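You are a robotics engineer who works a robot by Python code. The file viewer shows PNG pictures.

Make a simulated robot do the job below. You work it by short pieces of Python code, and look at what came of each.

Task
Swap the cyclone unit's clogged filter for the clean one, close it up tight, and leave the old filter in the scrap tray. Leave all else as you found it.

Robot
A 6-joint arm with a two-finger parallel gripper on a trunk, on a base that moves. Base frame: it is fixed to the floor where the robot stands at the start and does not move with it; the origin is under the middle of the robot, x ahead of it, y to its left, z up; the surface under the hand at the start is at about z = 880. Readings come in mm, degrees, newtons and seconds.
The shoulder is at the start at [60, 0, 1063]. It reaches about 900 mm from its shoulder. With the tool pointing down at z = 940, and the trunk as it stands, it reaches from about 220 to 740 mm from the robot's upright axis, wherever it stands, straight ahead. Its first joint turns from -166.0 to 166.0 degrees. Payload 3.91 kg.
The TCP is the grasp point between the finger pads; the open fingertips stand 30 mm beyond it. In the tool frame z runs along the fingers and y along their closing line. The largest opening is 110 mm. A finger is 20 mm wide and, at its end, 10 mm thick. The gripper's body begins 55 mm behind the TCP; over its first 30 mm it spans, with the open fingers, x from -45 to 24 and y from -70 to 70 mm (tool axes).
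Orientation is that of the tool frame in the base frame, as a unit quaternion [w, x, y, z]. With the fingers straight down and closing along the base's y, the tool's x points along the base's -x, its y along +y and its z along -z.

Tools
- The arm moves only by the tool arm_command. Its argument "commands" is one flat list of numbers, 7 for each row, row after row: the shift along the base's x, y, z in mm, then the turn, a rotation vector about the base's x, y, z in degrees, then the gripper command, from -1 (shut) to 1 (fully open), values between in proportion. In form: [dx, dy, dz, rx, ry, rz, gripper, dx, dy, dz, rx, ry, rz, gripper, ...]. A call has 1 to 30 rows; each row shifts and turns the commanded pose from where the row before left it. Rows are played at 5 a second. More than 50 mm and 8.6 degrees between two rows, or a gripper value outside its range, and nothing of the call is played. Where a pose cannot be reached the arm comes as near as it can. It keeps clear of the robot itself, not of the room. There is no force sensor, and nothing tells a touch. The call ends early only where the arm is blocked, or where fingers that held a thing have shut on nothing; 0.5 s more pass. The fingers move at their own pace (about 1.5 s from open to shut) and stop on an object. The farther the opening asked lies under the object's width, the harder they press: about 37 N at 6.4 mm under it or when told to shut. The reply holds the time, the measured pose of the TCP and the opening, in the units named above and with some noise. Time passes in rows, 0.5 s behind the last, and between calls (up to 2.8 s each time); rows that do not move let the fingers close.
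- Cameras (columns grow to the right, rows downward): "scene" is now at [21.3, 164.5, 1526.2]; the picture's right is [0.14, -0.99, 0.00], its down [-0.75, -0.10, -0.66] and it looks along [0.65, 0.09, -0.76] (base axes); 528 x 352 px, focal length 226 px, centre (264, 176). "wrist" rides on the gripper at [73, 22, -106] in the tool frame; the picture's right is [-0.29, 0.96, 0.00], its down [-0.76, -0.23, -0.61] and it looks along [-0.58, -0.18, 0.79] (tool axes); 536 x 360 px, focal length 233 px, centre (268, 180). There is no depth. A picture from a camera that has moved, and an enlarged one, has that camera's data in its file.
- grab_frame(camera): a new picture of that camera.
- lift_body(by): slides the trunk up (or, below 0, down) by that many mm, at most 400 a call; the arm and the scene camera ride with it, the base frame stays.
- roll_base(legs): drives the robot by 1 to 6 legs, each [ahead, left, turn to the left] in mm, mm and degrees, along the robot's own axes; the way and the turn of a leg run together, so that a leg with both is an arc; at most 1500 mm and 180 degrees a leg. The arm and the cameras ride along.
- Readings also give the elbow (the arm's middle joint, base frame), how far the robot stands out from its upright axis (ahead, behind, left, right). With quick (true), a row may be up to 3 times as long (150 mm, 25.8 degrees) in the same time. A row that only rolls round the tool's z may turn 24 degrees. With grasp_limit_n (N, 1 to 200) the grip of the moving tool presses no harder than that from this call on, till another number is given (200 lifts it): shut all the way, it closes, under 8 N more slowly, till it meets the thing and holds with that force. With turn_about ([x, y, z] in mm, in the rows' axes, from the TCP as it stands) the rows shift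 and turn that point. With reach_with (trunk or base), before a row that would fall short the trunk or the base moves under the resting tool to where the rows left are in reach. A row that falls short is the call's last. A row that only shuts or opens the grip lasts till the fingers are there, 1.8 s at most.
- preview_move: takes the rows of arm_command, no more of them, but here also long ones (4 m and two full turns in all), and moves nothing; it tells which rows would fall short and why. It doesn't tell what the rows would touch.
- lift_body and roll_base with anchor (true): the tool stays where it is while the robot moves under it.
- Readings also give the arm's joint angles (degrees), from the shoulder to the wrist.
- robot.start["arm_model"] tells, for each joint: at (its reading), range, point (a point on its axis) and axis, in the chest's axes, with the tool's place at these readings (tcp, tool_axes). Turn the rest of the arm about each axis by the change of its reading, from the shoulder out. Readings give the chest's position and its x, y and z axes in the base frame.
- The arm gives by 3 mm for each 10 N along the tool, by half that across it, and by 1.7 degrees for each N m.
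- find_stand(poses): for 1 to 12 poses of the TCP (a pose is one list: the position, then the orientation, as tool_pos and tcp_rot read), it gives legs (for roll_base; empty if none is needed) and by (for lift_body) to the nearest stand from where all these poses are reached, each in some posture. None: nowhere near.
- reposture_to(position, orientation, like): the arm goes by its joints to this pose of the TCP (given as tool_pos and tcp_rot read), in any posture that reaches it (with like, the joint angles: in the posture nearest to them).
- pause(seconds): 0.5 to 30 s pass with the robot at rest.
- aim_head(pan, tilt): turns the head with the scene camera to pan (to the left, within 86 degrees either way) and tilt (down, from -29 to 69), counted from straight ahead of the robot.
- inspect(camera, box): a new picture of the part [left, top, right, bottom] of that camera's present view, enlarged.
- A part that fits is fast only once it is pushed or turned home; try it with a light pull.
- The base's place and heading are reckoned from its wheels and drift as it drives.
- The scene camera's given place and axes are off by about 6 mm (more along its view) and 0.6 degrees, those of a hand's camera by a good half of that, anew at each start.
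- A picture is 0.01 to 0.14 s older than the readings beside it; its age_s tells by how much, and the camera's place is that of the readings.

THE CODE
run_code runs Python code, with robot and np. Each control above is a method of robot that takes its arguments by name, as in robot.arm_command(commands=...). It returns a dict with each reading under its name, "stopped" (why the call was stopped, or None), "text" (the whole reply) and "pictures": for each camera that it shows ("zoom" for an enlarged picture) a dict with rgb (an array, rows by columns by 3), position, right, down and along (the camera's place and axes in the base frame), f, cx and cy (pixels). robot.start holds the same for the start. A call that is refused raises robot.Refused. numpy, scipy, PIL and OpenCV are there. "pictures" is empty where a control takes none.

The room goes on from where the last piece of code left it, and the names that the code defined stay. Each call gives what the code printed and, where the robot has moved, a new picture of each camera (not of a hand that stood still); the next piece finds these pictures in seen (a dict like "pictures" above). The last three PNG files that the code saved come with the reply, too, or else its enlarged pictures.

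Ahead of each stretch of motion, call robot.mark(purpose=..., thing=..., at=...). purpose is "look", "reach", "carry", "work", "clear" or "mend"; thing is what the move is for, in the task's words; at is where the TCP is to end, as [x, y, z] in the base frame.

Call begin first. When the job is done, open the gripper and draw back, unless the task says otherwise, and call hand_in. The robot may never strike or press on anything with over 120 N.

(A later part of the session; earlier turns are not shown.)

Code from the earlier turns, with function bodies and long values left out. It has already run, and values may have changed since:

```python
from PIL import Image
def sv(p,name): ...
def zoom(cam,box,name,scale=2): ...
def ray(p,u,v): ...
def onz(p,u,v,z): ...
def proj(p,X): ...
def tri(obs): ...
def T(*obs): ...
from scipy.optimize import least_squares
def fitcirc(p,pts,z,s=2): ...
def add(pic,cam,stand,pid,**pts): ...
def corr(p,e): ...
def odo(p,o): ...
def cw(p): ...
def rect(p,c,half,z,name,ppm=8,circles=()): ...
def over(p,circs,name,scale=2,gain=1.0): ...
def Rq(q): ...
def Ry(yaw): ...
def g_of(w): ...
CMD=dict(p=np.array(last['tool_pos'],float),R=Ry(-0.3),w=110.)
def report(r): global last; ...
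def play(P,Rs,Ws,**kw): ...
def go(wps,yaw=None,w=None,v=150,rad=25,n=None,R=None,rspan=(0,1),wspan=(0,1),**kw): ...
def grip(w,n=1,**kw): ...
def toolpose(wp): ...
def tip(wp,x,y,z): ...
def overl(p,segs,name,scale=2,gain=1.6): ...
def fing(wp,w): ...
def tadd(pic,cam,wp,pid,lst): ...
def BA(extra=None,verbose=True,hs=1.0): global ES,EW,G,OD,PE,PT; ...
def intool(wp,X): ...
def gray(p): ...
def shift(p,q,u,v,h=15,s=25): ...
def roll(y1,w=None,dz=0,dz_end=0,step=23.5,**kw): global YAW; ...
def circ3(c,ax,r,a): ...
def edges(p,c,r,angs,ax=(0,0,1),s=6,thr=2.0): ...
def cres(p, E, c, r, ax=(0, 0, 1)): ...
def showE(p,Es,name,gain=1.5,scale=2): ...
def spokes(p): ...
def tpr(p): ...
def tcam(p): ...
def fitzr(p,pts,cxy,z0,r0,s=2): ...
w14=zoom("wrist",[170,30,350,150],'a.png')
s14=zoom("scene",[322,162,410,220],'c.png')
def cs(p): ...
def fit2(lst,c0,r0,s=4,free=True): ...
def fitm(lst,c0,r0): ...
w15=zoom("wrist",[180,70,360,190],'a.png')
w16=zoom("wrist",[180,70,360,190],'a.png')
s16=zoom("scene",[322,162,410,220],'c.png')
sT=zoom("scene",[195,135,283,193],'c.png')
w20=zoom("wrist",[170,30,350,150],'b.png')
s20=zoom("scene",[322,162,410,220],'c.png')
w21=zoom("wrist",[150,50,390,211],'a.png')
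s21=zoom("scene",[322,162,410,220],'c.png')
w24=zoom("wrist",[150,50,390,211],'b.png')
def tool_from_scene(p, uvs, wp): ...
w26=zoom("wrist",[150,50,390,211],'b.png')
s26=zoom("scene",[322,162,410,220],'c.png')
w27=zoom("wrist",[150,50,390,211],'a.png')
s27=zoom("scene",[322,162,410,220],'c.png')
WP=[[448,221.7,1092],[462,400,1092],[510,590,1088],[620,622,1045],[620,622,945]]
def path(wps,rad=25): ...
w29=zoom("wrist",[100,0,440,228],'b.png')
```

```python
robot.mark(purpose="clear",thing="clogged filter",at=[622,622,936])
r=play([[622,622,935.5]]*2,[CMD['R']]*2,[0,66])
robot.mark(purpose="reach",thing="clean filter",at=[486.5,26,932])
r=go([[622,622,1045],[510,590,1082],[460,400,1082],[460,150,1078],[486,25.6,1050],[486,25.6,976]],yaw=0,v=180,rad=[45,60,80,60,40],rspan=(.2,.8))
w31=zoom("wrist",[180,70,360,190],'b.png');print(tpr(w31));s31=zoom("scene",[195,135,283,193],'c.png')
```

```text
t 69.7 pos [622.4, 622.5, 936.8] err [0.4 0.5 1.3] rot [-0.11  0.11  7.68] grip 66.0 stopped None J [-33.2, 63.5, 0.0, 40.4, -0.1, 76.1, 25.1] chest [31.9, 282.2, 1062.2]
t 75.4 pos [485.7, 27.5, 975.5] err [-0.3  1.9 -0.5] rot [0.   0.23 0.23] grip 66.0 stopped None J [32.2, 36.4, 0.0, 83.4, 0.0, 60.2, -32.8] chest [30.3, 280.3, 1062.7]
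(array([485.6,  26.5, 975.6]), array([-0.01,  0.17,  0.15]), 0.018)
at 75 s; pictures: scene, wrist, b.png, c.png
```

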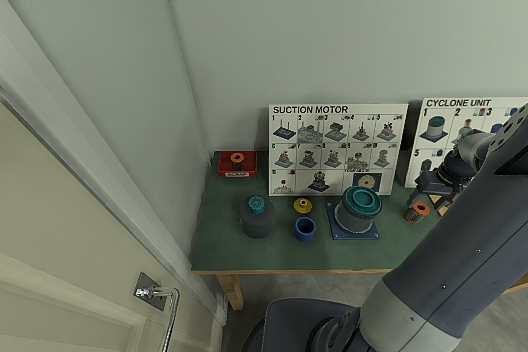

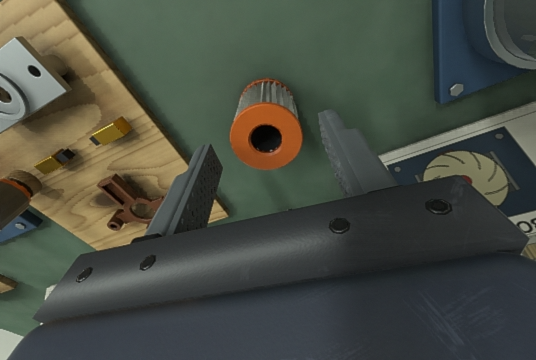

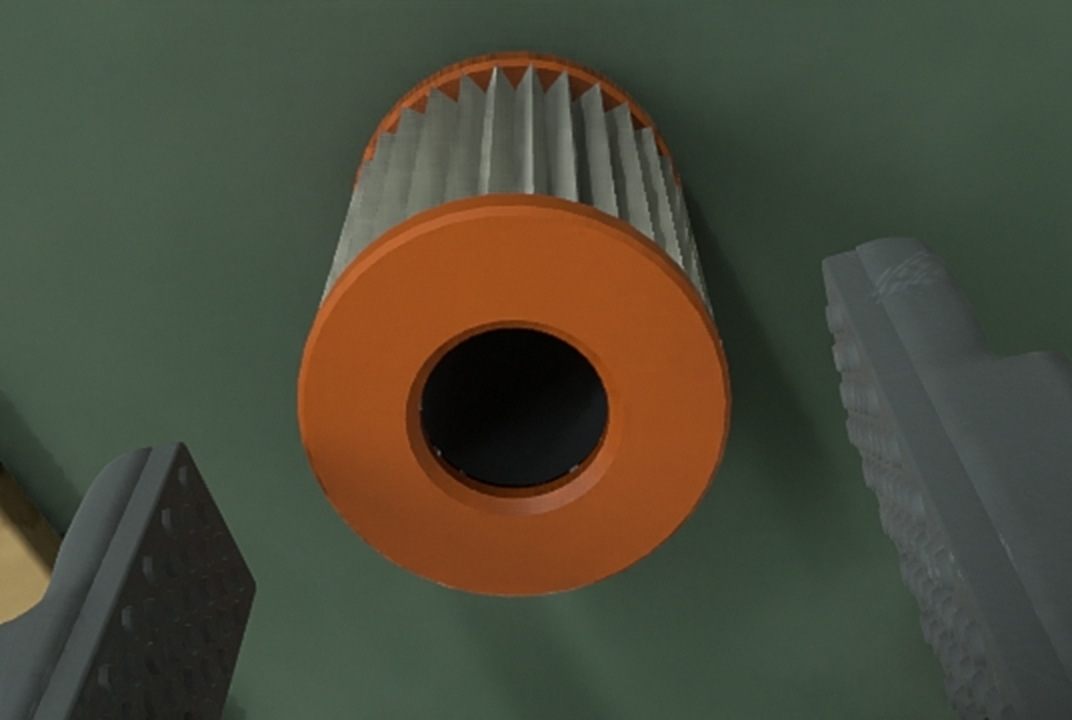

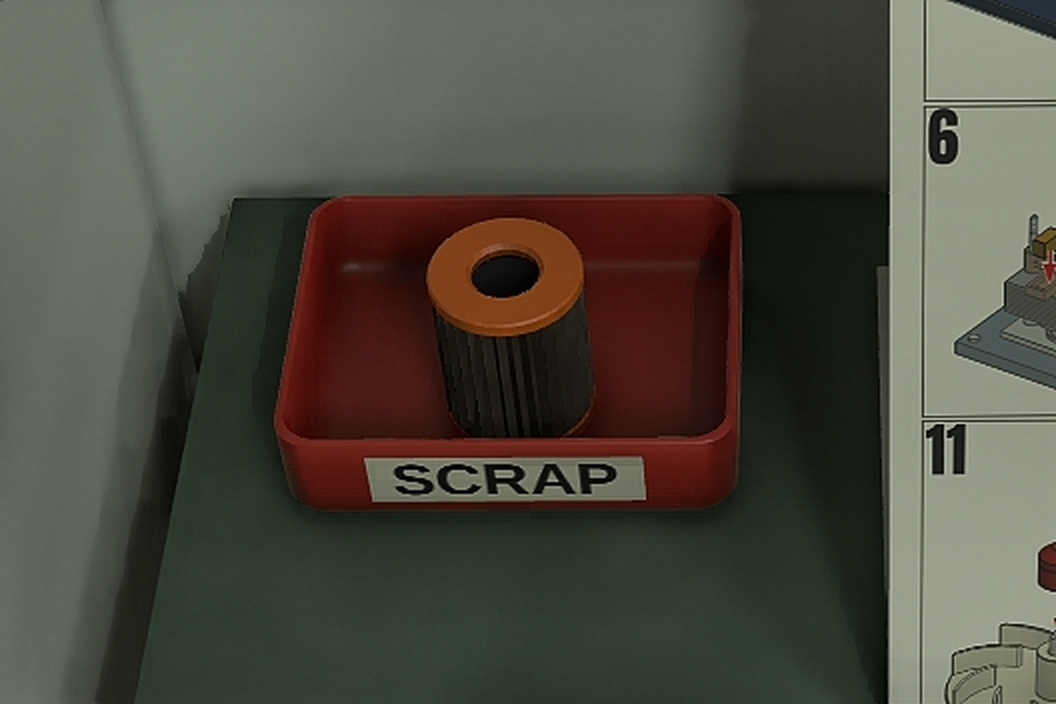

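```python
def orange(p):
    q=dict(p);im=p['rgb'].astype(float);t=np.clip((im[...,0]-im[...,1])/(im.sum(2)+20)*900,0,255);q['rgb']=np.repeat(t[...,None],3,2);return q
def filt_fit(p,z0,x0=(0,0),R=None,bottom=True,name=None):
    q=tcam(p);qo=orange(q);x=np.array([*x0,z0,23.7,0,0])
    for s in (12,4):
        Ef=edges(qo,x[:3]+[0,0,.8],x[3],np.r_[115:280:4],s=s,thr=15);En=edges(qo,x[:3]+[0,0,3],x[3],np.r_[-55:90:4],s=s,thr=15)
        Eb=edges(qo,x[:3]+[x[4],x[5],57.5],x[3]+(.5 if s>5 else 0),np.r_[-25:60:3],s=min(s,3),thr=8) if bottom else np.zeros((0,2))
        def res(x):
            r=[cres(q,Ef,x[:3]+[0,0,.8],x[3]),cres(q,En,x[:3]+[0,0,3],x[3]),x[4:]/20]
            if len(Eb):r.append(cres(q,Eb,x[:3]+[x[4],x[5],57.5],x[3]))
            if R:r.append([(x[3]-R)*300])
            return np.concatenate(r)
        f=least_squares(res,x,loss='soft_l1',f_scale=.5);x=f.x
    if name:showE(q,[Ef,En,Eb],name)
    return x.round(2),np.median(np.abs(f.fun)).round(2),len(Eb)
print('old seated, open',filt_fit(w26,-6,bottom=False))
print('old held',filt_fit(w27,-6,bottom=False),filt_fit(w29,-6,name='a.png'))
print('clean',filt_fit(w31,38,name='b.png'))
for R in (23.7,24):print(R,filt_fit(w26,-6,bottom=False,R=R),filt_fit(w29,-6,R=R),filt_fit(w31,38,R=R))
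```

```text
old seated, open (array([ 33.54,  10.49, -54.44,  11.53,   0.  ,   0.  ]), np.float64(0.33), 0)
old held (array([ 31.96,  10.34, -51.36,  12.28,   0.  ,   0.  ]), np.float64(0.35), 0) (array([ 34.73,  11.17, -55.28,  11.33,  -7.12,  -2.52]), np.float64(0.3), 9)
clean (array([ 25.07,   7.99, -17.36,  14.35,   0.  ,   0.  ]), np.float64(0.24), 0)
23.7 (array([-0.04, -0.77, -6.88, 23.7 ,  0.  ,  0.  ]), np.float64(0.52), 0) (array([ 1.24,  0.33, -7.14, 23.7 , -1.86, -0.32]), np.float64(0.25), 28) (array([-1.42, -0.69, 36.03, 23.7 , -0.05, -0.11]), np.float64(0.25), 29)
24 (array([-0.86, -1.05, -5.71, 24.  ,  0.  ,  0.  ]), np.float64(0.52), 0) (array([ 0.44,  0.07, -5.99, 24.  , -1.71, -0.24]), np.float64(0.25), 28) (array([-2.27, -0.96, 37.75, 24.  ,  0.1 , -0.05]), np.float64(0.24), 29)
at 75 s; pictures: a.png, b.png
```

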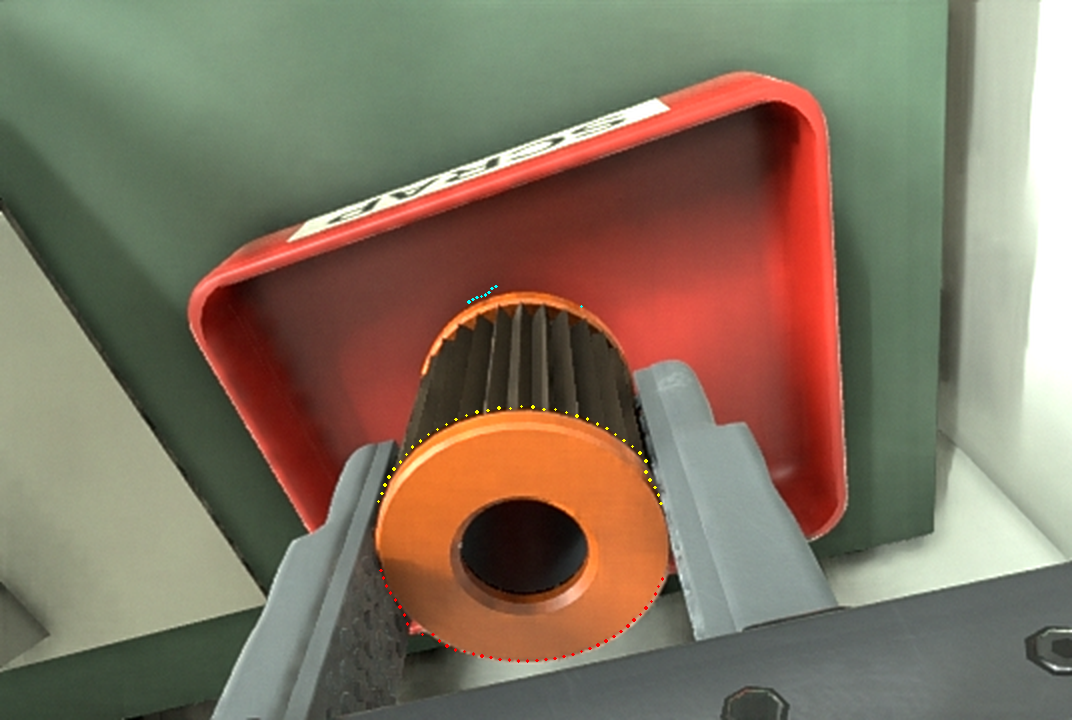

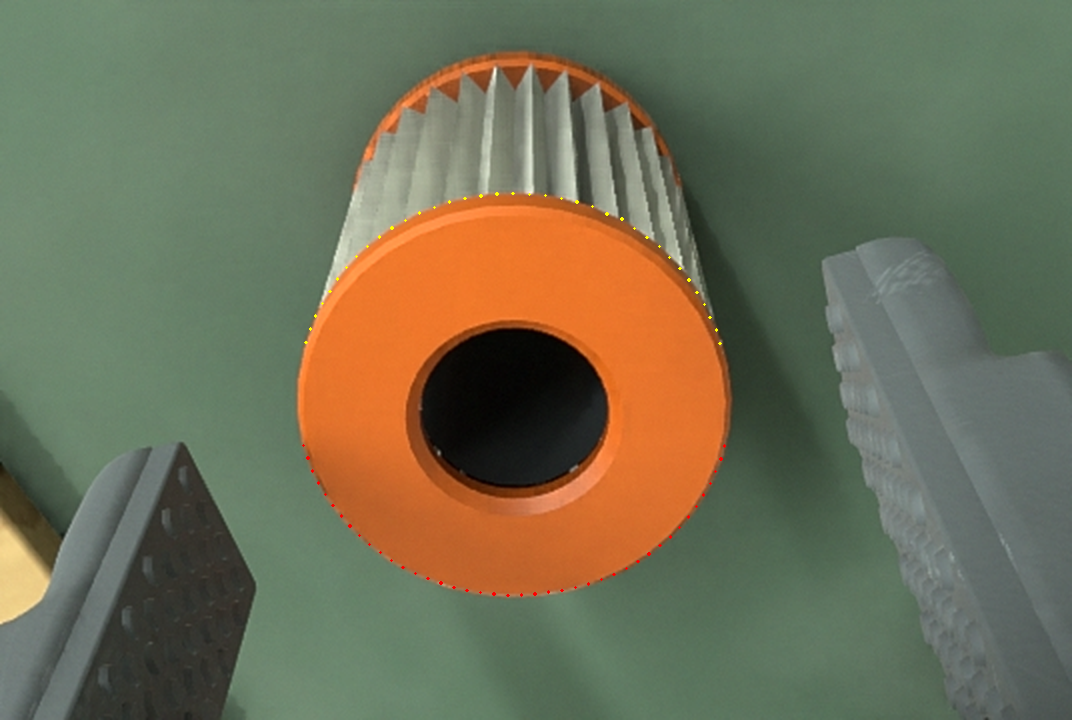

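```python
robot.mark(purpose="reach",thing="clean filter",at=[488,25.5,932])
r=go([[488,24.8,962],[488,24.8,932]],w=58,v=70,rad=8)
w32=zoom("wrist",[150,50,390,211],'a.png');f=filt_fit(w32,-6,R=24);print(f)
d=np.array([-f[0][0],f[0][1],0])
if np.linalg.norm(d)<3:
    r=play([CMD['p']+d*.8]*2,[CMD['R']]*2,[53,0])
    w33=zoom("wrist",[150,50,390,211],'b.png');print(filt_fit(w33,-6,R=24,name='b.png'),tpr(w33))
```

```text
t 76.6 pos [488.2, 25.8, 931.1] err [ 0.2  1.  -0.9] rot [ 0.    0.   -0.11] grip 59.4 stopped None J [32.3, 41.0, 0.0, 84.7, -0.1, 54.4, -32.5] chest [30.4, 280.2, 1062.7]
(array([ 0.23,  0.95, -6.84, 24.  , -0.04, -0.03]), np.float64(0.41), 29)
t 78.0 pos [488.3, 26.2, 931.3] err [ 0.5  0.6 -0.7] rot [ 0.11 -0.11 -0.11] grip 45.9 stopped None J [32.3, 40.9, 0.0, 84.8, 0.1, 54.2, -32.6] chest [30.3, 280.2, 1062.7]
(array([ 0.43, -0.14, -6.72, 24.  , -0.13, -0.08]), np.float64(0.29), 29) (array([487.9,  26. , 932. ]), array([ 0.04,  0.05, -0.28]), 0.023)
at 78 s; pictures: scene, wrist, a.png, b.png
```

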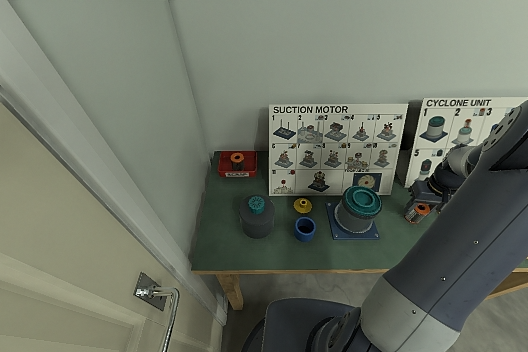

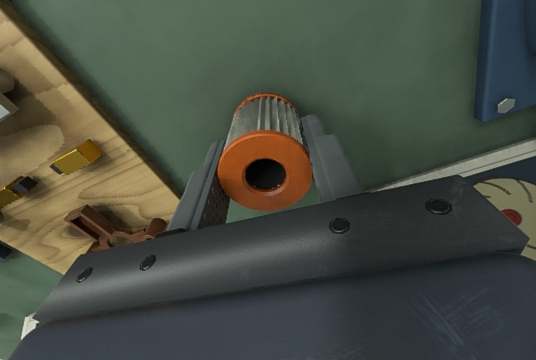

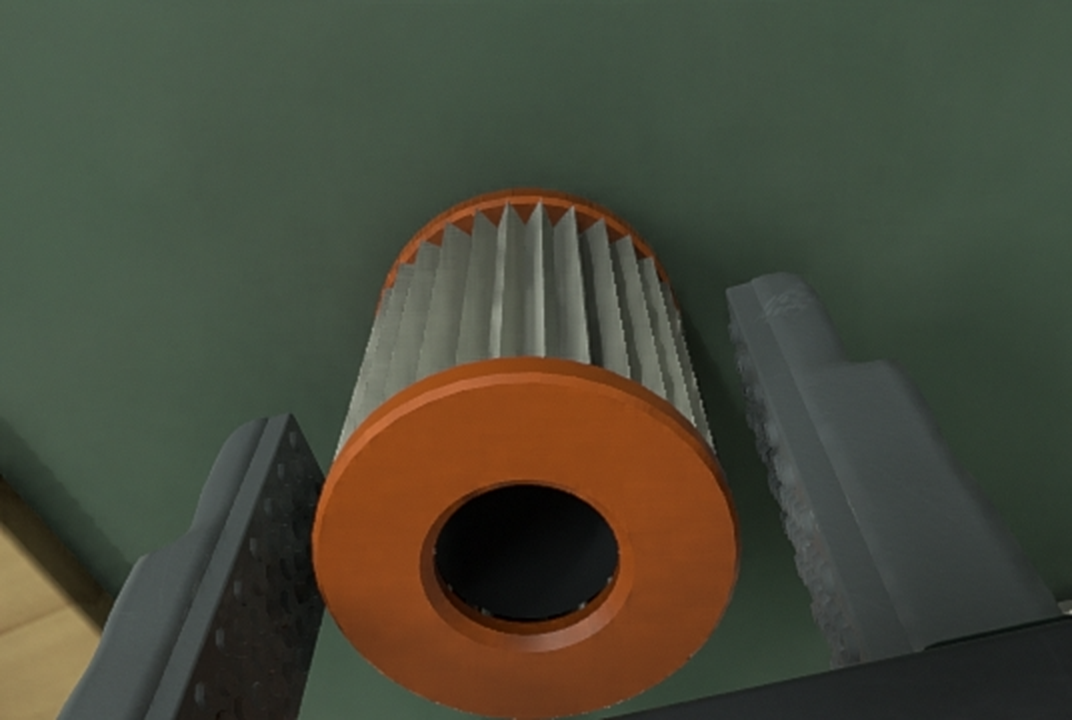

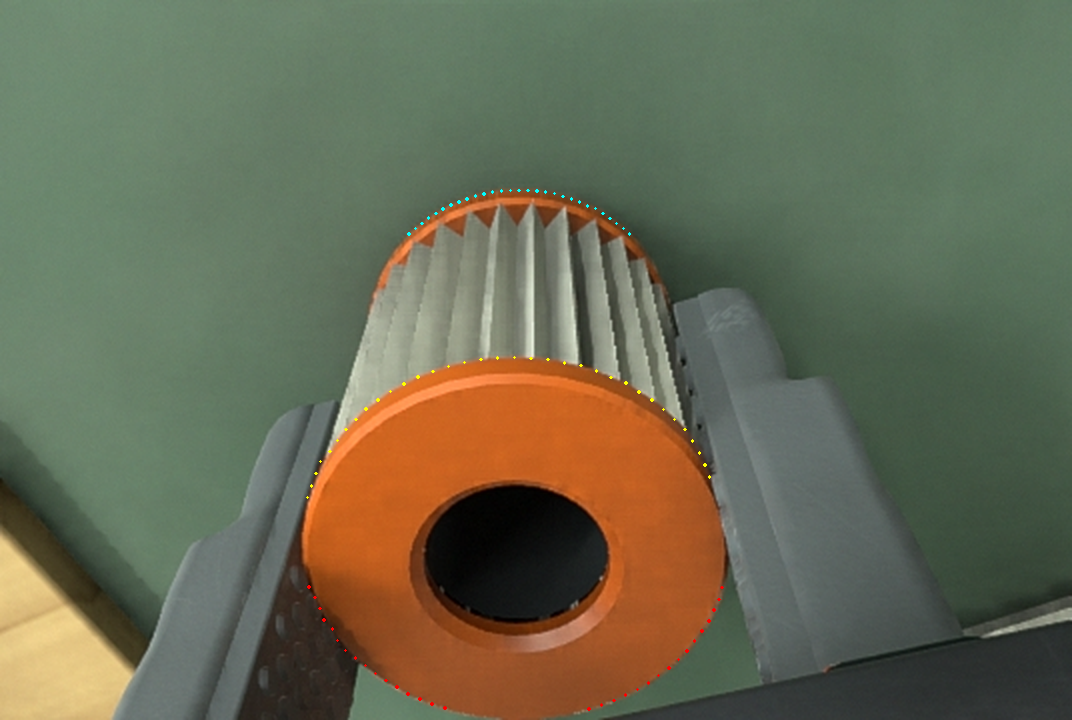

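```python
robot.mark(purpose="carry",thing="clean filter",at=[449,222,1047])
r=go([[488,25.5,1030],[470,110,1090],[448.6,221.5,1090],[448.6,221.5,1063]],v=150,rad=[50,50,30])
w34=zoom("wrist",[150,20,390,181],'a.png');w34b=zoom("wrist",[150,50,390,211],'b.png');s34=zoom("scene",[322,162,410,220],'c.png')
print(filt_fit(w34b,-6.7,R=24),tpr(w34))
def green(p):
    q=dict(p);im=p['rgb'].astype(float);q['rgb']=np.repeat(im[...,1:2],3,2);return q
def unit_fit(p,tz,x0=(0,0),name=None,show=True):
    # unit's axis in the tool frame from the inner edge of the teal rim; tz: TCP height
    q=tcam(p);qg=green(q);x=np.array([*x0,RIM_R]);z=tz-RIM_Z
    for s in (5,3):
        E=edges(qg,[x[0],x[1],z],x[2],np.r_[-75:88:3],s=s,thr=3)
        f=least_squares(lambda x:cres(q,E,[x[0],x[1],z],x[2]),x,loss='soft_l1',f_scale=.4);x=f.x
    if name:showE(q,[E],name)
    return x.round(2),np.median(np.abs(f.fun)).round(2),len(E)
RIM_Z=1001;RIM_R=44
print(unit_fit(w26,1048.2,(-.8,-1)),unit_fit(w21,1048.4),unit_fit(w20,1089.7),unit_fit(w14,1127.3),unit_fit(w34,1063,name='a.png'))
```

```text
t 80.4 pos [449.4, 222.7, 1062.7] err [ 0.8  1.2 -0.3] rot [ 0.11  0.   -0.11] grip 45.9 stopped None J [8.8, 14.7, 0.0, 97.5, 0.1, 67.8, -9.1] chest [30.1, 280.7, 1062.7]
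(array([ 0.36, -0.18, -6.56, 24.  ,  0.63, -0.48]), np.float64(0.46), 29) (array([ 449.9,  223.2, 1062.7]), array([ 0.04,  0.05, -0.1 ]), 0.028)
(array([-1.06, -1.14, 45.15]), np.float64(0.2), 54) (array([-1.27, -0.36, 45.33]), np.float64(0.16), 55) (array([-0.58, -0.7 , 45.14]), np.float64(0.2), 55) (array([-0.8 ,  0.71, 45.07]), np.float64(0.13), 54) (array([ 0.56, -0.5 , 45.07]), np.float64(0.13), 55)
at 80 s; pictures: scene, wrist, b.png, c.png, a.png
```

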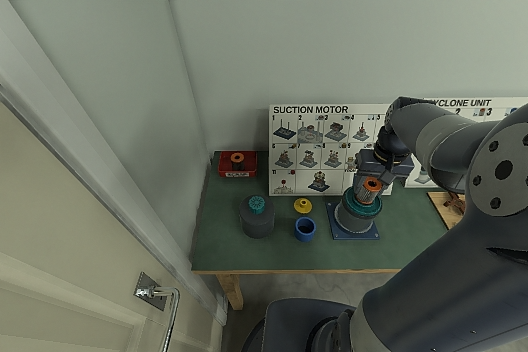

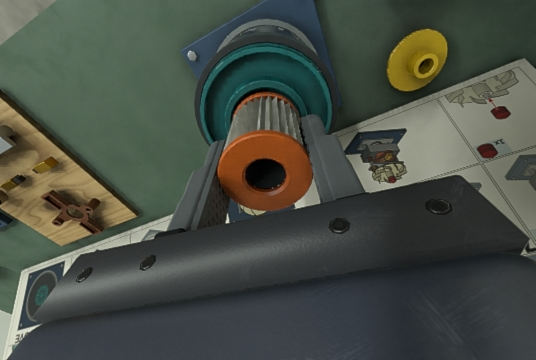

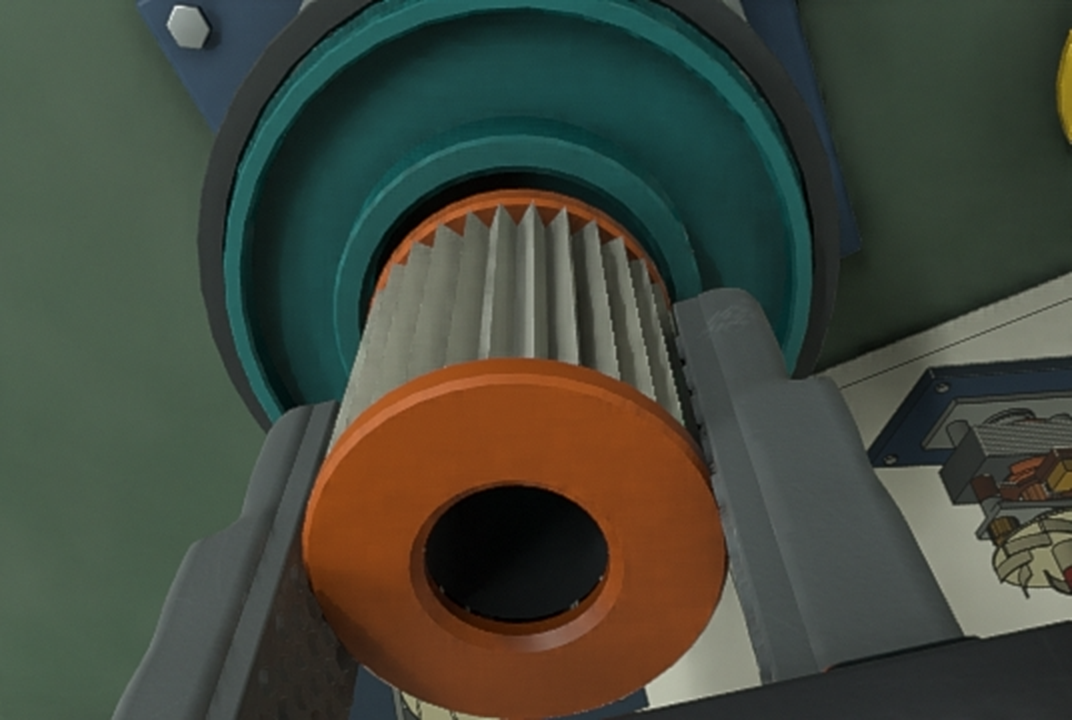

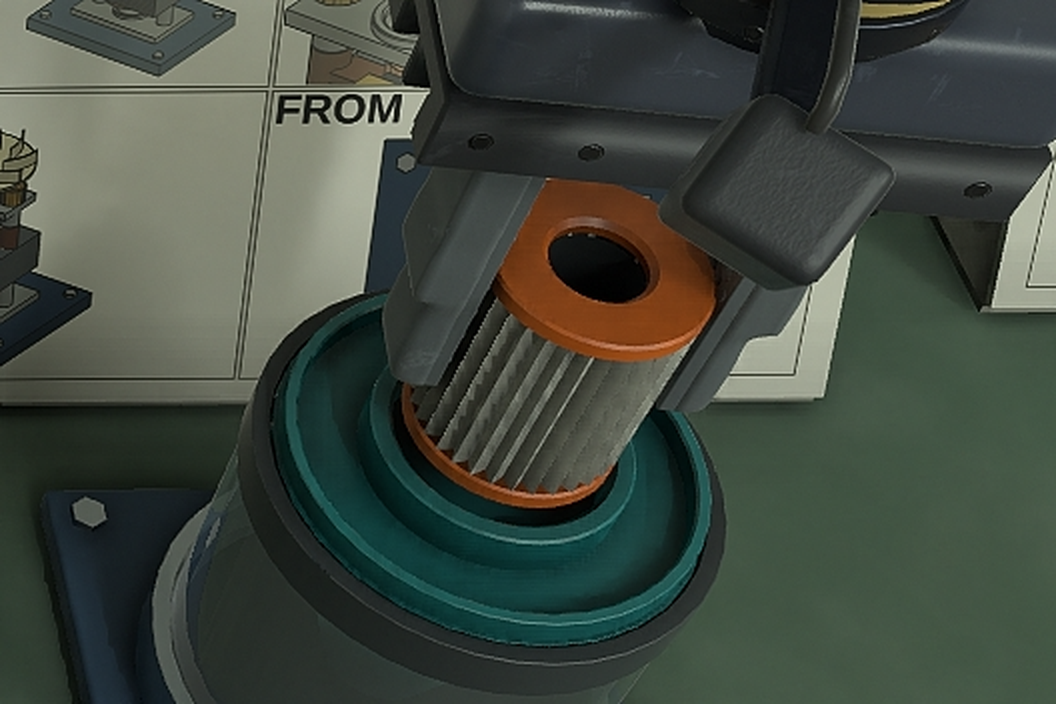

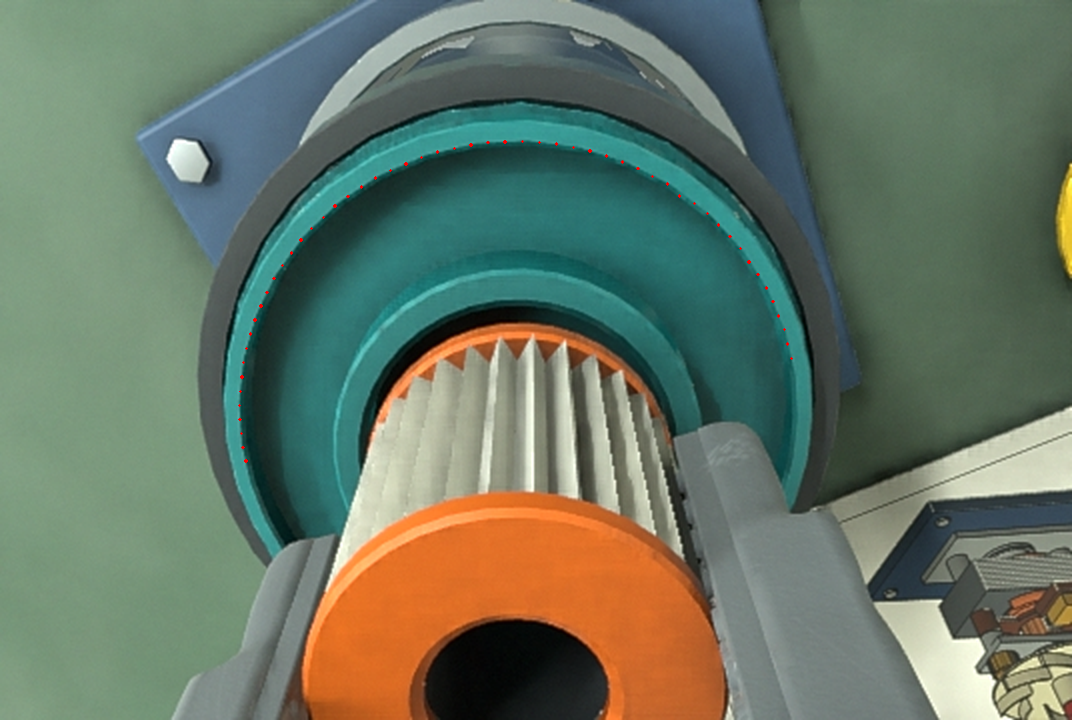

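```python
robot.mark(purpose="work",thing="clean filter",at=[449,222,1047])
r=go([[448.3,221.3,1059],[448.3,221.3,1043]],n=5,rad=2)
w35=zoom("wrist",[150,50,390,211],'b.png');s35=zoom("scene",[322,162,410,220],'c.png')
print(filt_fit(w35,-6.7,R=24,bottom=False),tpr(w35),unit_fit(w35,1047.3))
print('hole',shift(s26,s35,575,320,20,8),'rim',shift(s26,s35,540,625,14,8),'bolt',shift(s26,s35,89,512,14,8))
```

```text
t 81.6 pos [449.4, 221.4, 1047.1] err [1.1 0.1 4.1] rot [ 0.11  0.   -0.11] grip 45.9 stopped None J [9.0, 15.9, 0.0, 99.2, 0.1, 64.9, -9.3] chest [29.9, 280.9, 1063.3]
(array([ 0.34, -0.17, -6.53, 24.  ,  0.  ,  0.  ]), np.float64(0.39), 0) (array([ 448.2,  222. , 1047.2]), array([ 0.1 ,  0.04, -0.16]), 0.022) (array([-0.49, -0.23, 45.26]), np.float64(0.21), 55)
hole [0.12 4.23 0.97] rim [ 0.07 -0.05  0.98] bolt [0.01 0.1  0.99]
at 82 s; pictures: scene, wrist, b.png, c.png
```

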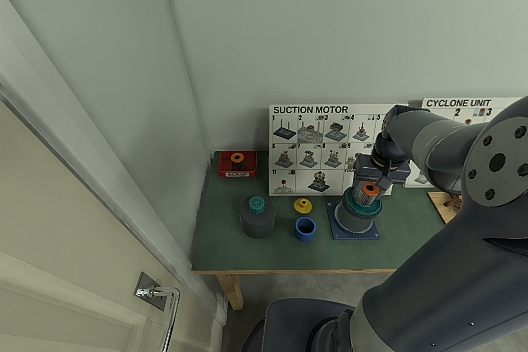

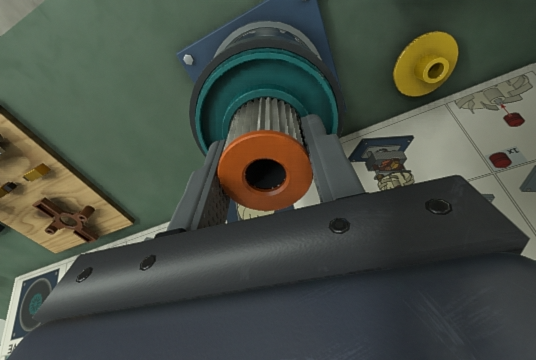

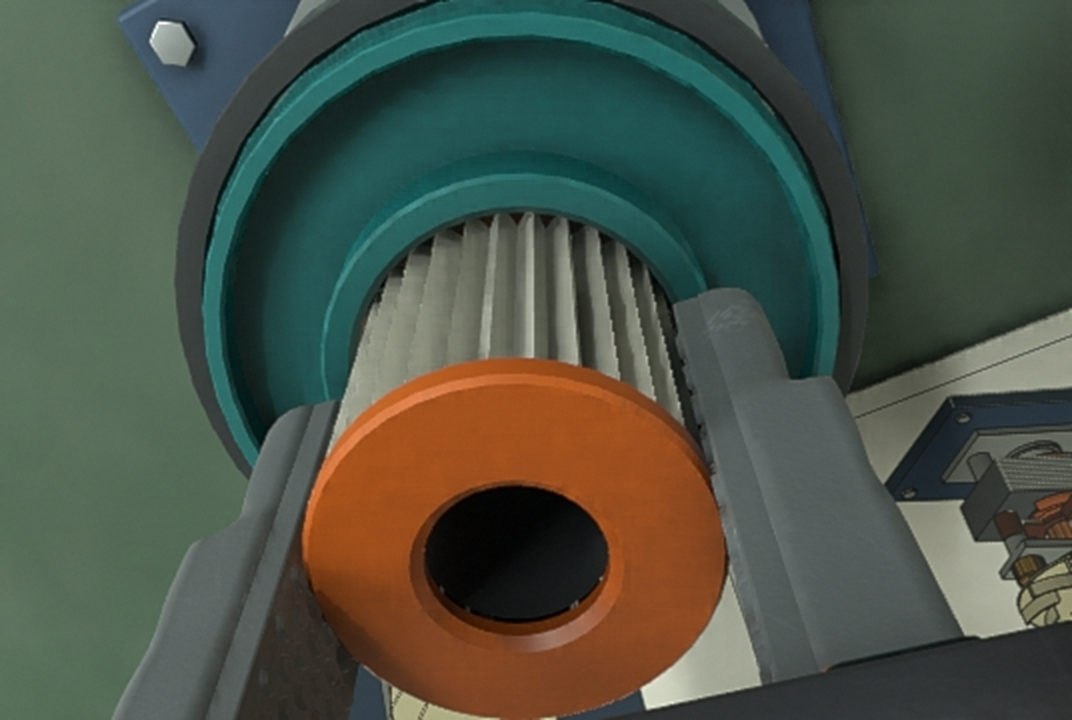

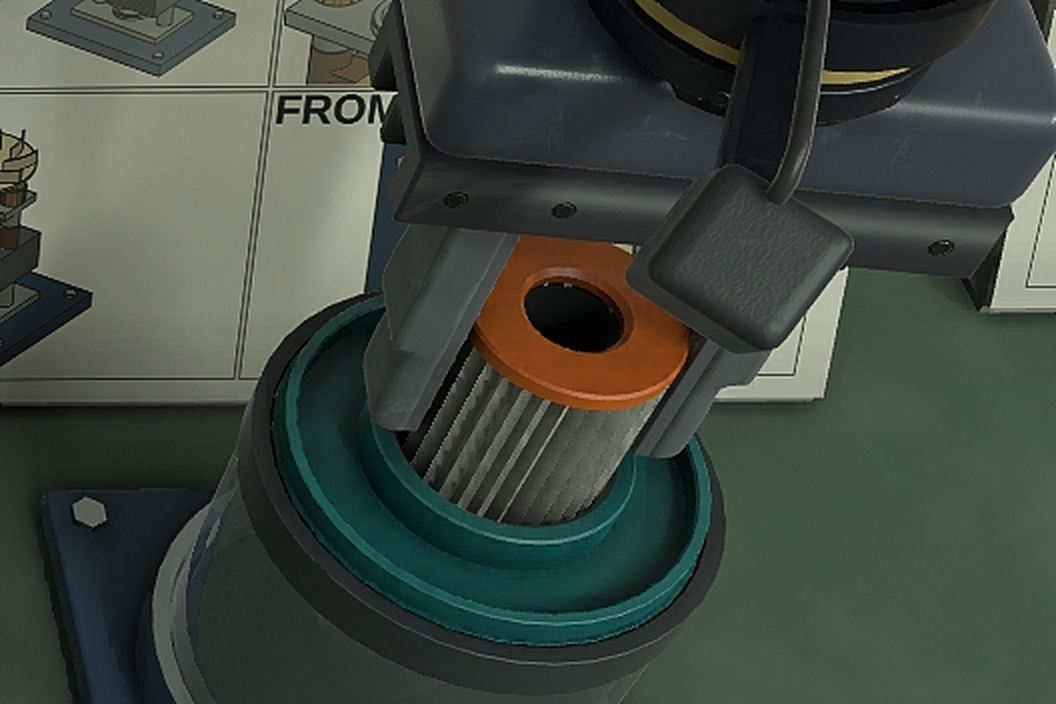

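```python
print('filter: open->held (scene)',shift(s26,s27,575,320,20,8),'rim',shift(s26,s27,540,625,14,8))
print('filter w26',filt_fit(w26,-6,R=24,bottom=False)[0],unit_fit(w26,1048.2,(-.8,-1))[0]);print('filter w27',filt_fit(w27,-6,R=24,bottom=False)[0],unit_fit(w27,1048.2)[0])
print('sleeve: open->held',shift(s20,s21,615,412,14,8),shift(s20,s21,680,385,10,8),'rim',shift(s20,s21,540,625,14,8),'filter',shift(s20,s21,575,320,20,8),shift(s20,s26,575,320,20,8))
print('cap: open->held',shift(s14,s16,620,405,14,8),shift(s14,s16,450,300,10,8),shift(s14,s16,700,375,10,8),'rim',shift(s14,s16,540,625,14,8),shift(s14,s16,89,512,14,8))
print('cap wrist',shift(w15,w16,513,445,20),'sleeve edge',shift(w15,w16,190,130,20),shift(w15,w16,860,150,20),shift(w15,w16,520,60,25))
def side(ps,box,name,k=3):
    ims=[Image.fromarray(p['rgb']).crop([b//2 for b in box]) for p in ps];w,h=ims[0].size
    I=Image.new('RGB',(w*len(ims),h))
    for i,m in enumerate(ims):I.paste(m,(i*w,0))
    I.resize((I.width*k,I.height*k),Image.LANCZOS).save(name)
side([w15,w16],(200,0,860,400),'a.png',2)
```

```text
filter: open->held (scene) [-5.97 -0.1   0.99] rim [ 1.96 -0.14  0.9 ]
filter w26 [-0.86 -1.05 -5.71 24.    0.    0.  ] [-1.06 -1.14 45.15]
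filter w27 [ 0.    0.03 -5.42 24.    0.    0.  ] [-0.25 -1.08 44.98]
sleeve: open->held [1.73 0.54 0.87] [-2.31  1.79  0.86] rim [0.12 0.01 0.99] filter [-1.35  0.13  0.98] [-1.47  0.15  0.99]
cap: open->held [ 0.84 -0.18  0.95] [4.08 7.73 0.84] [1.84 0.04 0.78] rim [0.04 0.   0.99] [-0.02 -0.03  1.  ]
cap wrist [-7.61  2.6   0.99] sleeve edge [-3.8   3.58  0.98] [-2.16  0.61  0.98] [-2.72 -0.31  0.96]
at 82 s; pictures: a.png
```

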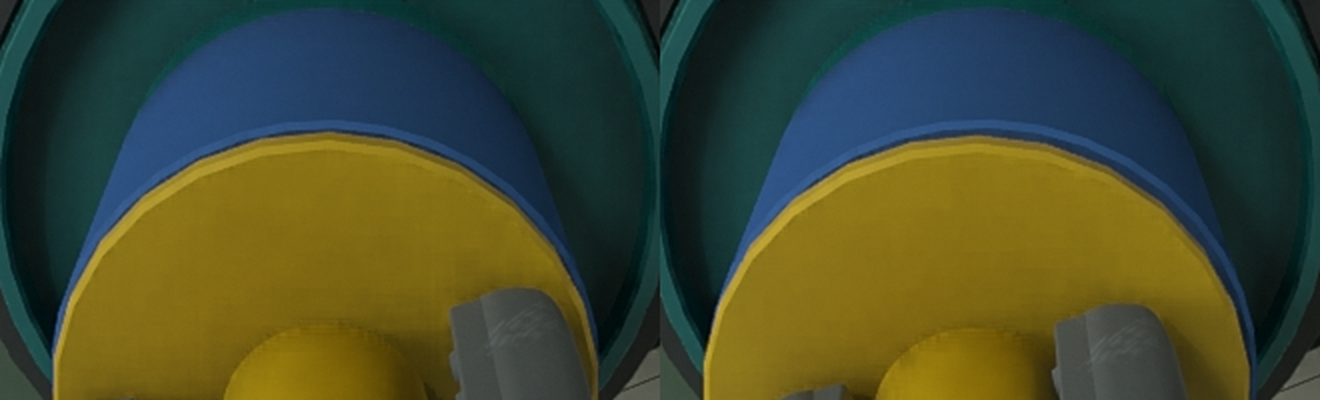

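```python
robot.mark(purpose="clear",thing="clean filter",at=[449,222,1047])
r=play([[448.8,221.3,1047.2]]*3,[CMD['R']]*3,[0,0,64])
w36=zoom("wrist",[150,50,390,211],'a.png');s36=zoom("scene",[322,162,410,220],'a.png')
print(filt_fit(w36,-6.7,R=24,bottom=False),unit_fit(w36,1047.3),shift(s20,s36,575,320,20,8))
robot.mark(purpose="reach",thing="blue filter sleeve",at=[386,370,920])
r=go([[448.8,221.3,1112],[420,290,1112],[385.3,370,1050],[385.3,370,920]],w=76,v=160,rad=[25,35,50],wspan=(.2,.6))
w37=zoom("wrist",[150,50,390,211],'b.png')
def blue(p):
    q=dict(p);im=p['rgb'].astype(float);t=np.clip((im[...,2]-im[...,1])/(im.sum(2)+20)*1000,0,200);q['rgb']=np.repeat(t[...,None],3,2);return q
def sleeve_fit(p,z0=-3.8,name=None):
    q=tcam(p);x=np.array([0,0,z0])
    for s in (8,3):
        E1=edges(blue(q),x+[0,0,44.6],29.9,np.r_[-35:70:3],s=s,thr=10);E2=edges(blue(q),x,29.9,np.r_[-125:-50:3,80:135:3],s=s,thr=10)
        f=least_squares(lambda x:np.r_[cres(q,E1,x+[0,0,44.6],29.9),cres(q,E2,x,29.9)],x,loss='soft_l1',f_scale=.5);x=f.x
    if name:showE(q,[E1,E2],name)
    return x.round(2),np.median(np.abs(f.fun)).round(2)
print('ref',sleeve_fit(w21),sleeve_fit(w24),'now',sleeve_fit(w37,name='b.png'))
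```

```text
t 82.6 pos [448.4, 221.5, 1047.5] err [-0.4  0.2  0.3] rot [ 0.    0.   -0.11] grip 63.6 stopped None J [8.9, 15.9, 0.0, 98.9, 0.0, 65.3, -9.2] chest [30.1, 280.7, 1063.0]
(array([ 1.00e-02,  1.50e-01, -5.27e+00,  2.40e+01,  0.00e+00,  0.00e+00]), np.float64(0.48), 0) (array([ 0.42,  0.29, 44.74]), np.float64(0.2), 54) [-1.38  2.08  0.97]
t 86.0 pos [385.6, 371.0, 920.4] err [0.3 1.  0.4] rot [ 0.    0.   -0.11] grip 76.3 stopped None J [-17.4, 24.3, 0.0, 117.2, 0.0, 38.5, 17.1] chest [30.1, 281.0, 1063.0]
ref (array([-0.24, -0.2 , -4.55]), np.float64(0.27)) (array([-0.41, -0.22, -4.57]), np.float64(0.3)) now (array([-0.72, -0.8 , -5.1 ]), np.float64(0.29))
at 86 s; pictures: scene, wrist, a.png, b.png
```

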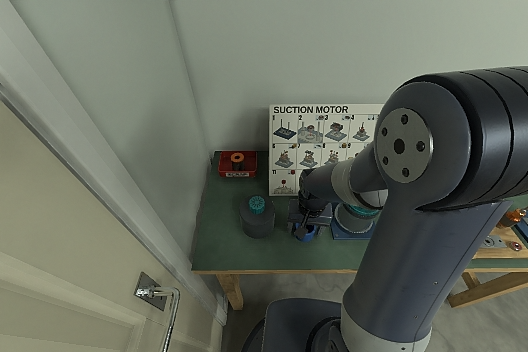

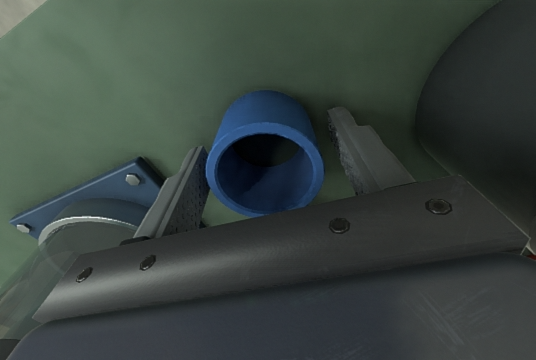

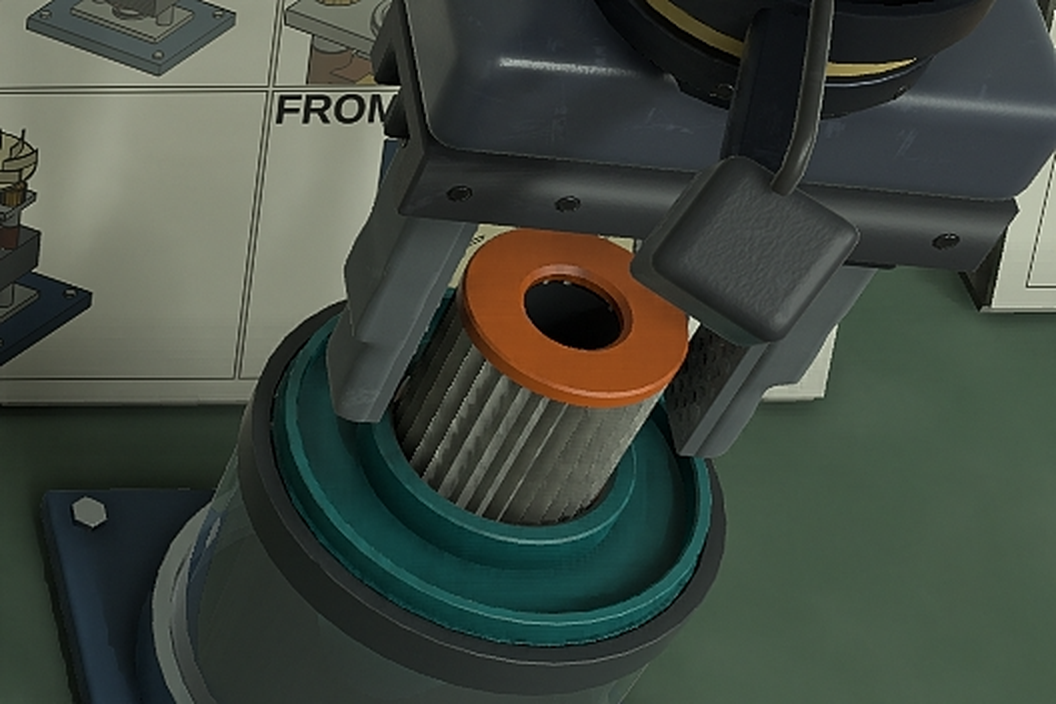

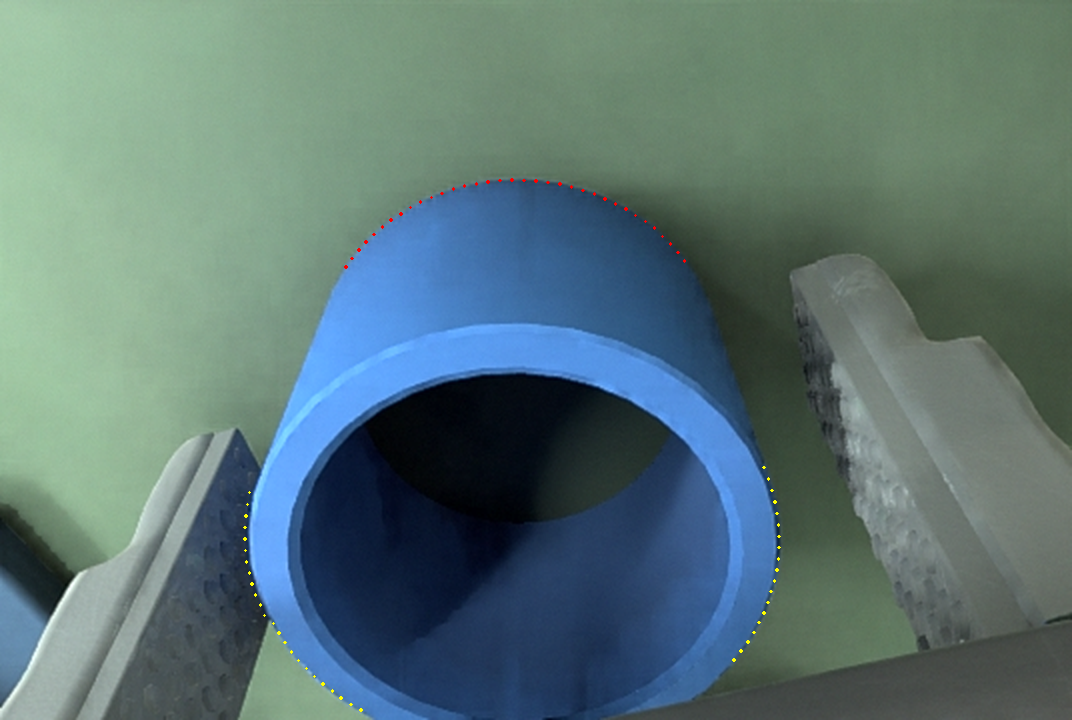

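```python
r=play([CMD['p']+[.5,-.5,0]]*2,[CMD['R']]*2,[66,0])
w38=zoom("wrist",[150,50,390,211],'b.png');f=sleeve_fit(w38);print(f)
assert 56<r['grip_width']<61
robot.mark(purpose="carry",thing="blue filter sleeve",at=[448.5,222,1048])
r=go([[385.8,369.5,1040],[400,335,1124],[448.3,221.5,1124],[448.3,221.5,1099]],v=150,rad=[50,50,25])
w39=zoom("wrist",[150,20,390,181],'a.png');w39b=zoom("wrist",[150,50,390,211],'b.png');s39=zoom("scene",[322,162,410,220],'c.png')
print(sleeve_fit(w39b),unit_fit(w39,1099,name='a.png'),tpr(w39))
```

```text
t 86.9 pos [387.0, 370.2, 920.9] err [1.2 0.7 0.9] rot [-0.11  0.   -0.11] grip 58.1 stopped None J [-17.3, 24.4, 0.0, 116.8, -0.2, 38.8, 17.2] chest [30.0, 280.9, 1063.1]
(array([ 0.39, -0.19, -3.99]), np.float64(0.27))
t 89.6 pos [448.2, 220.8, 1099.7] err [-0.1 -0.7  0.7] rot [-0.11  0.11 -0.23] grip 58.1 stopped None J [9.0, 12.1, 0.0, 93.8, -0.2, 74.1, -9.2] chest [30.1, 280.7, 1063.0]
(array([ 0.4 , -0.18, -3.86]), np.float64(0.28)) (array([-0.99,  1.28, 44.91]), np.float64(0.16), 55) (array([ 447.4,  220.5, 1099.5]), array([-0.08,  0.14, -0.16]), 0.018)
at 90 s; pictures: scene, wrist, b.png, c.png, a.png
```

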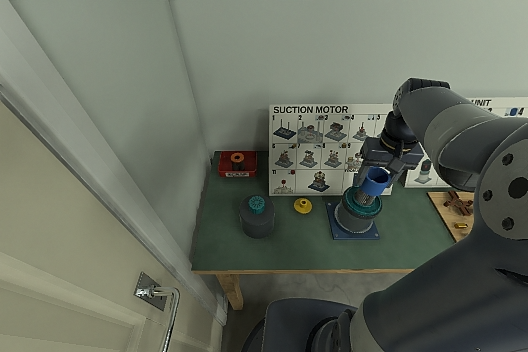

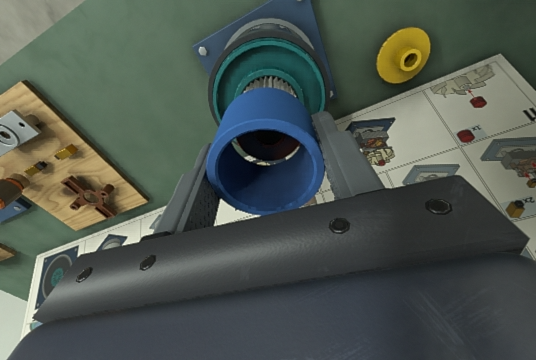

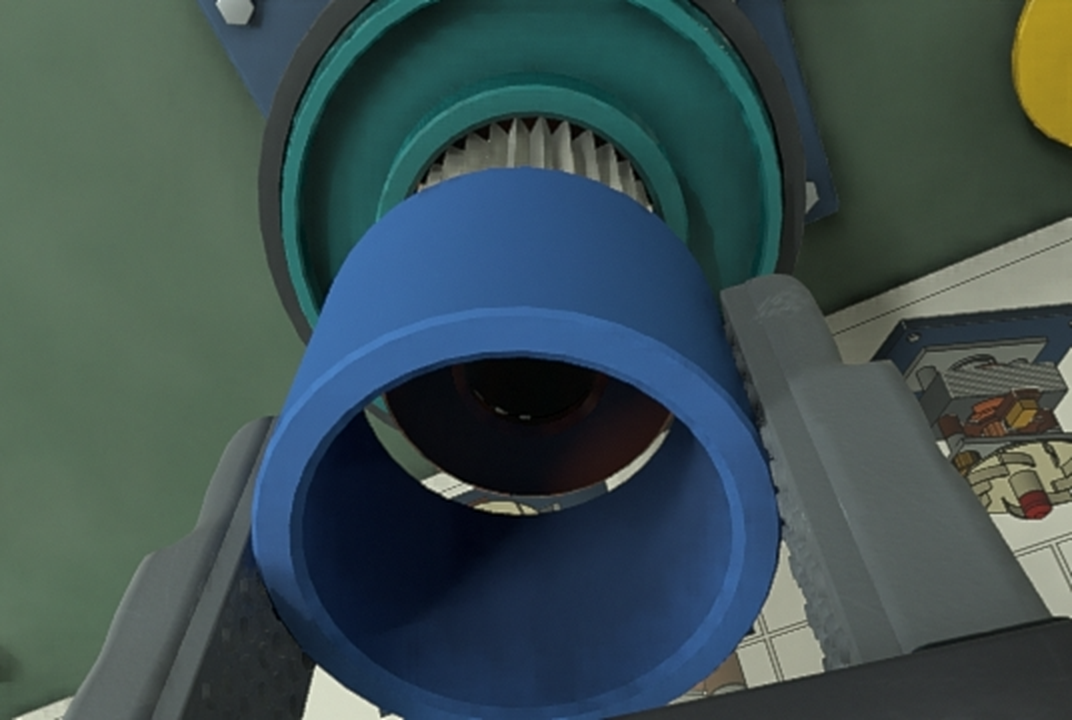

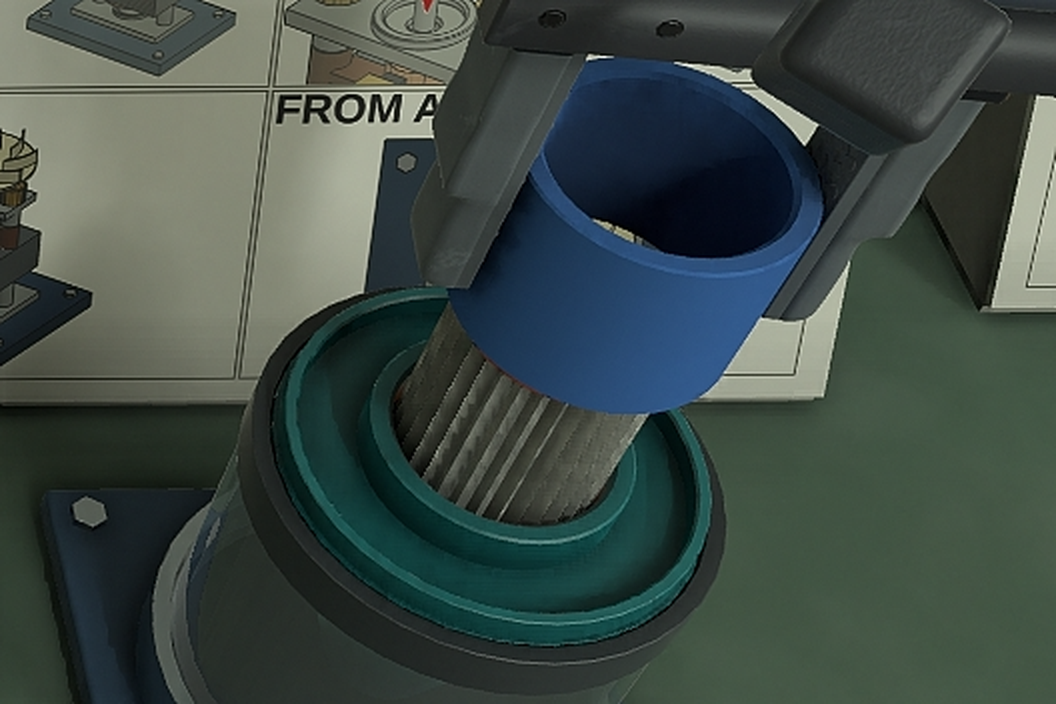

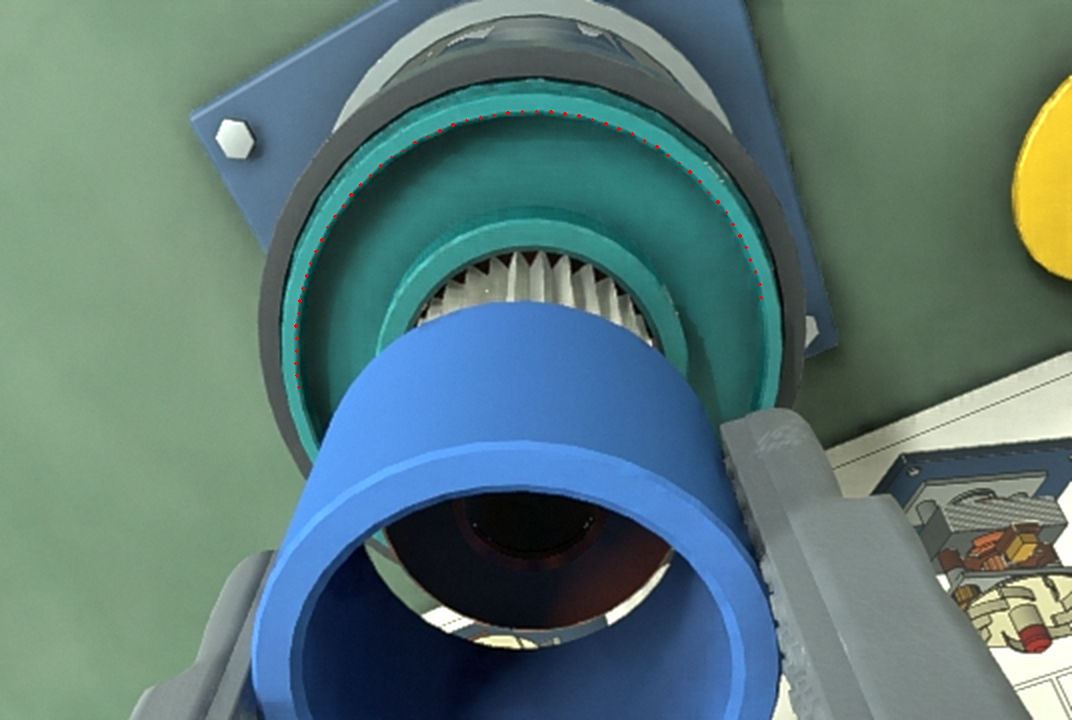

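```python
q=tcam(w39b);E=edges(q,[-.6,1.1,46.3],24,np.r_[125:268:3],s=4,thr=4)
f=least_squares(lambda x:cres(q,E,[x[0],x[1],46.3],24),[0,1],loss='soft_l1',f_scale=.4);print('filter top in tool',f.x.round(2),np.median(np.abs(f.fun)))
d=(f.x+[-.9,1.2])/2-[.4,-.18];d=np.array([-d[0],d[1],0]);print(d);assert np.linalg.norm(d)<2.6
robot.mark(purpose="work",thing="blue filter sleeve",at=[449,222,1048])
P=CMD['p']+d
r=play([P+[0,0,-1.5],P+[0,0,-4],P+[0,0,-8],P+[0,0,-11]],[CMD['R']]*4,[0]*4)
w40=zoom("wrist",[150,20,390,181],'a.png');w40b=zoom("wrist",[150,50,390,211],'b.png');s40=zoom("scene",[322,162,410,220],'c.png')
print(sleeve_fit(w40b),unit_fit(w40,1088.3),tpr(w40))
```

```text
filter top in tool [-0.53  1.54] 0.26345862161475925
[1.11590813 1.55137349 0.        ]
t 90.9 pos [450.5, 223.0, 1087.8] err [ 1.1 -0.1 -0.2] rot [-0.11  0.11 -0.23] grip 58.1 stopped None J [8.6, 12.9, 0.0, 94.9, -0.1, 72.2, -8.8] chest [30.1, 280.7, 1063.0]
(array([ 0.44, -0.17, -3.92]), np.float64(0.37)) (array([ 0.1 , -1.09, 44.99]), np.float64(0.1), 55) (array([ 449.8,  222.8, 1088.4]), array([-0.2 ,  0.17, -0.21]), 0.029)
at 91 s; pictures: scene, wrist, a.png, b.png, c.png
```

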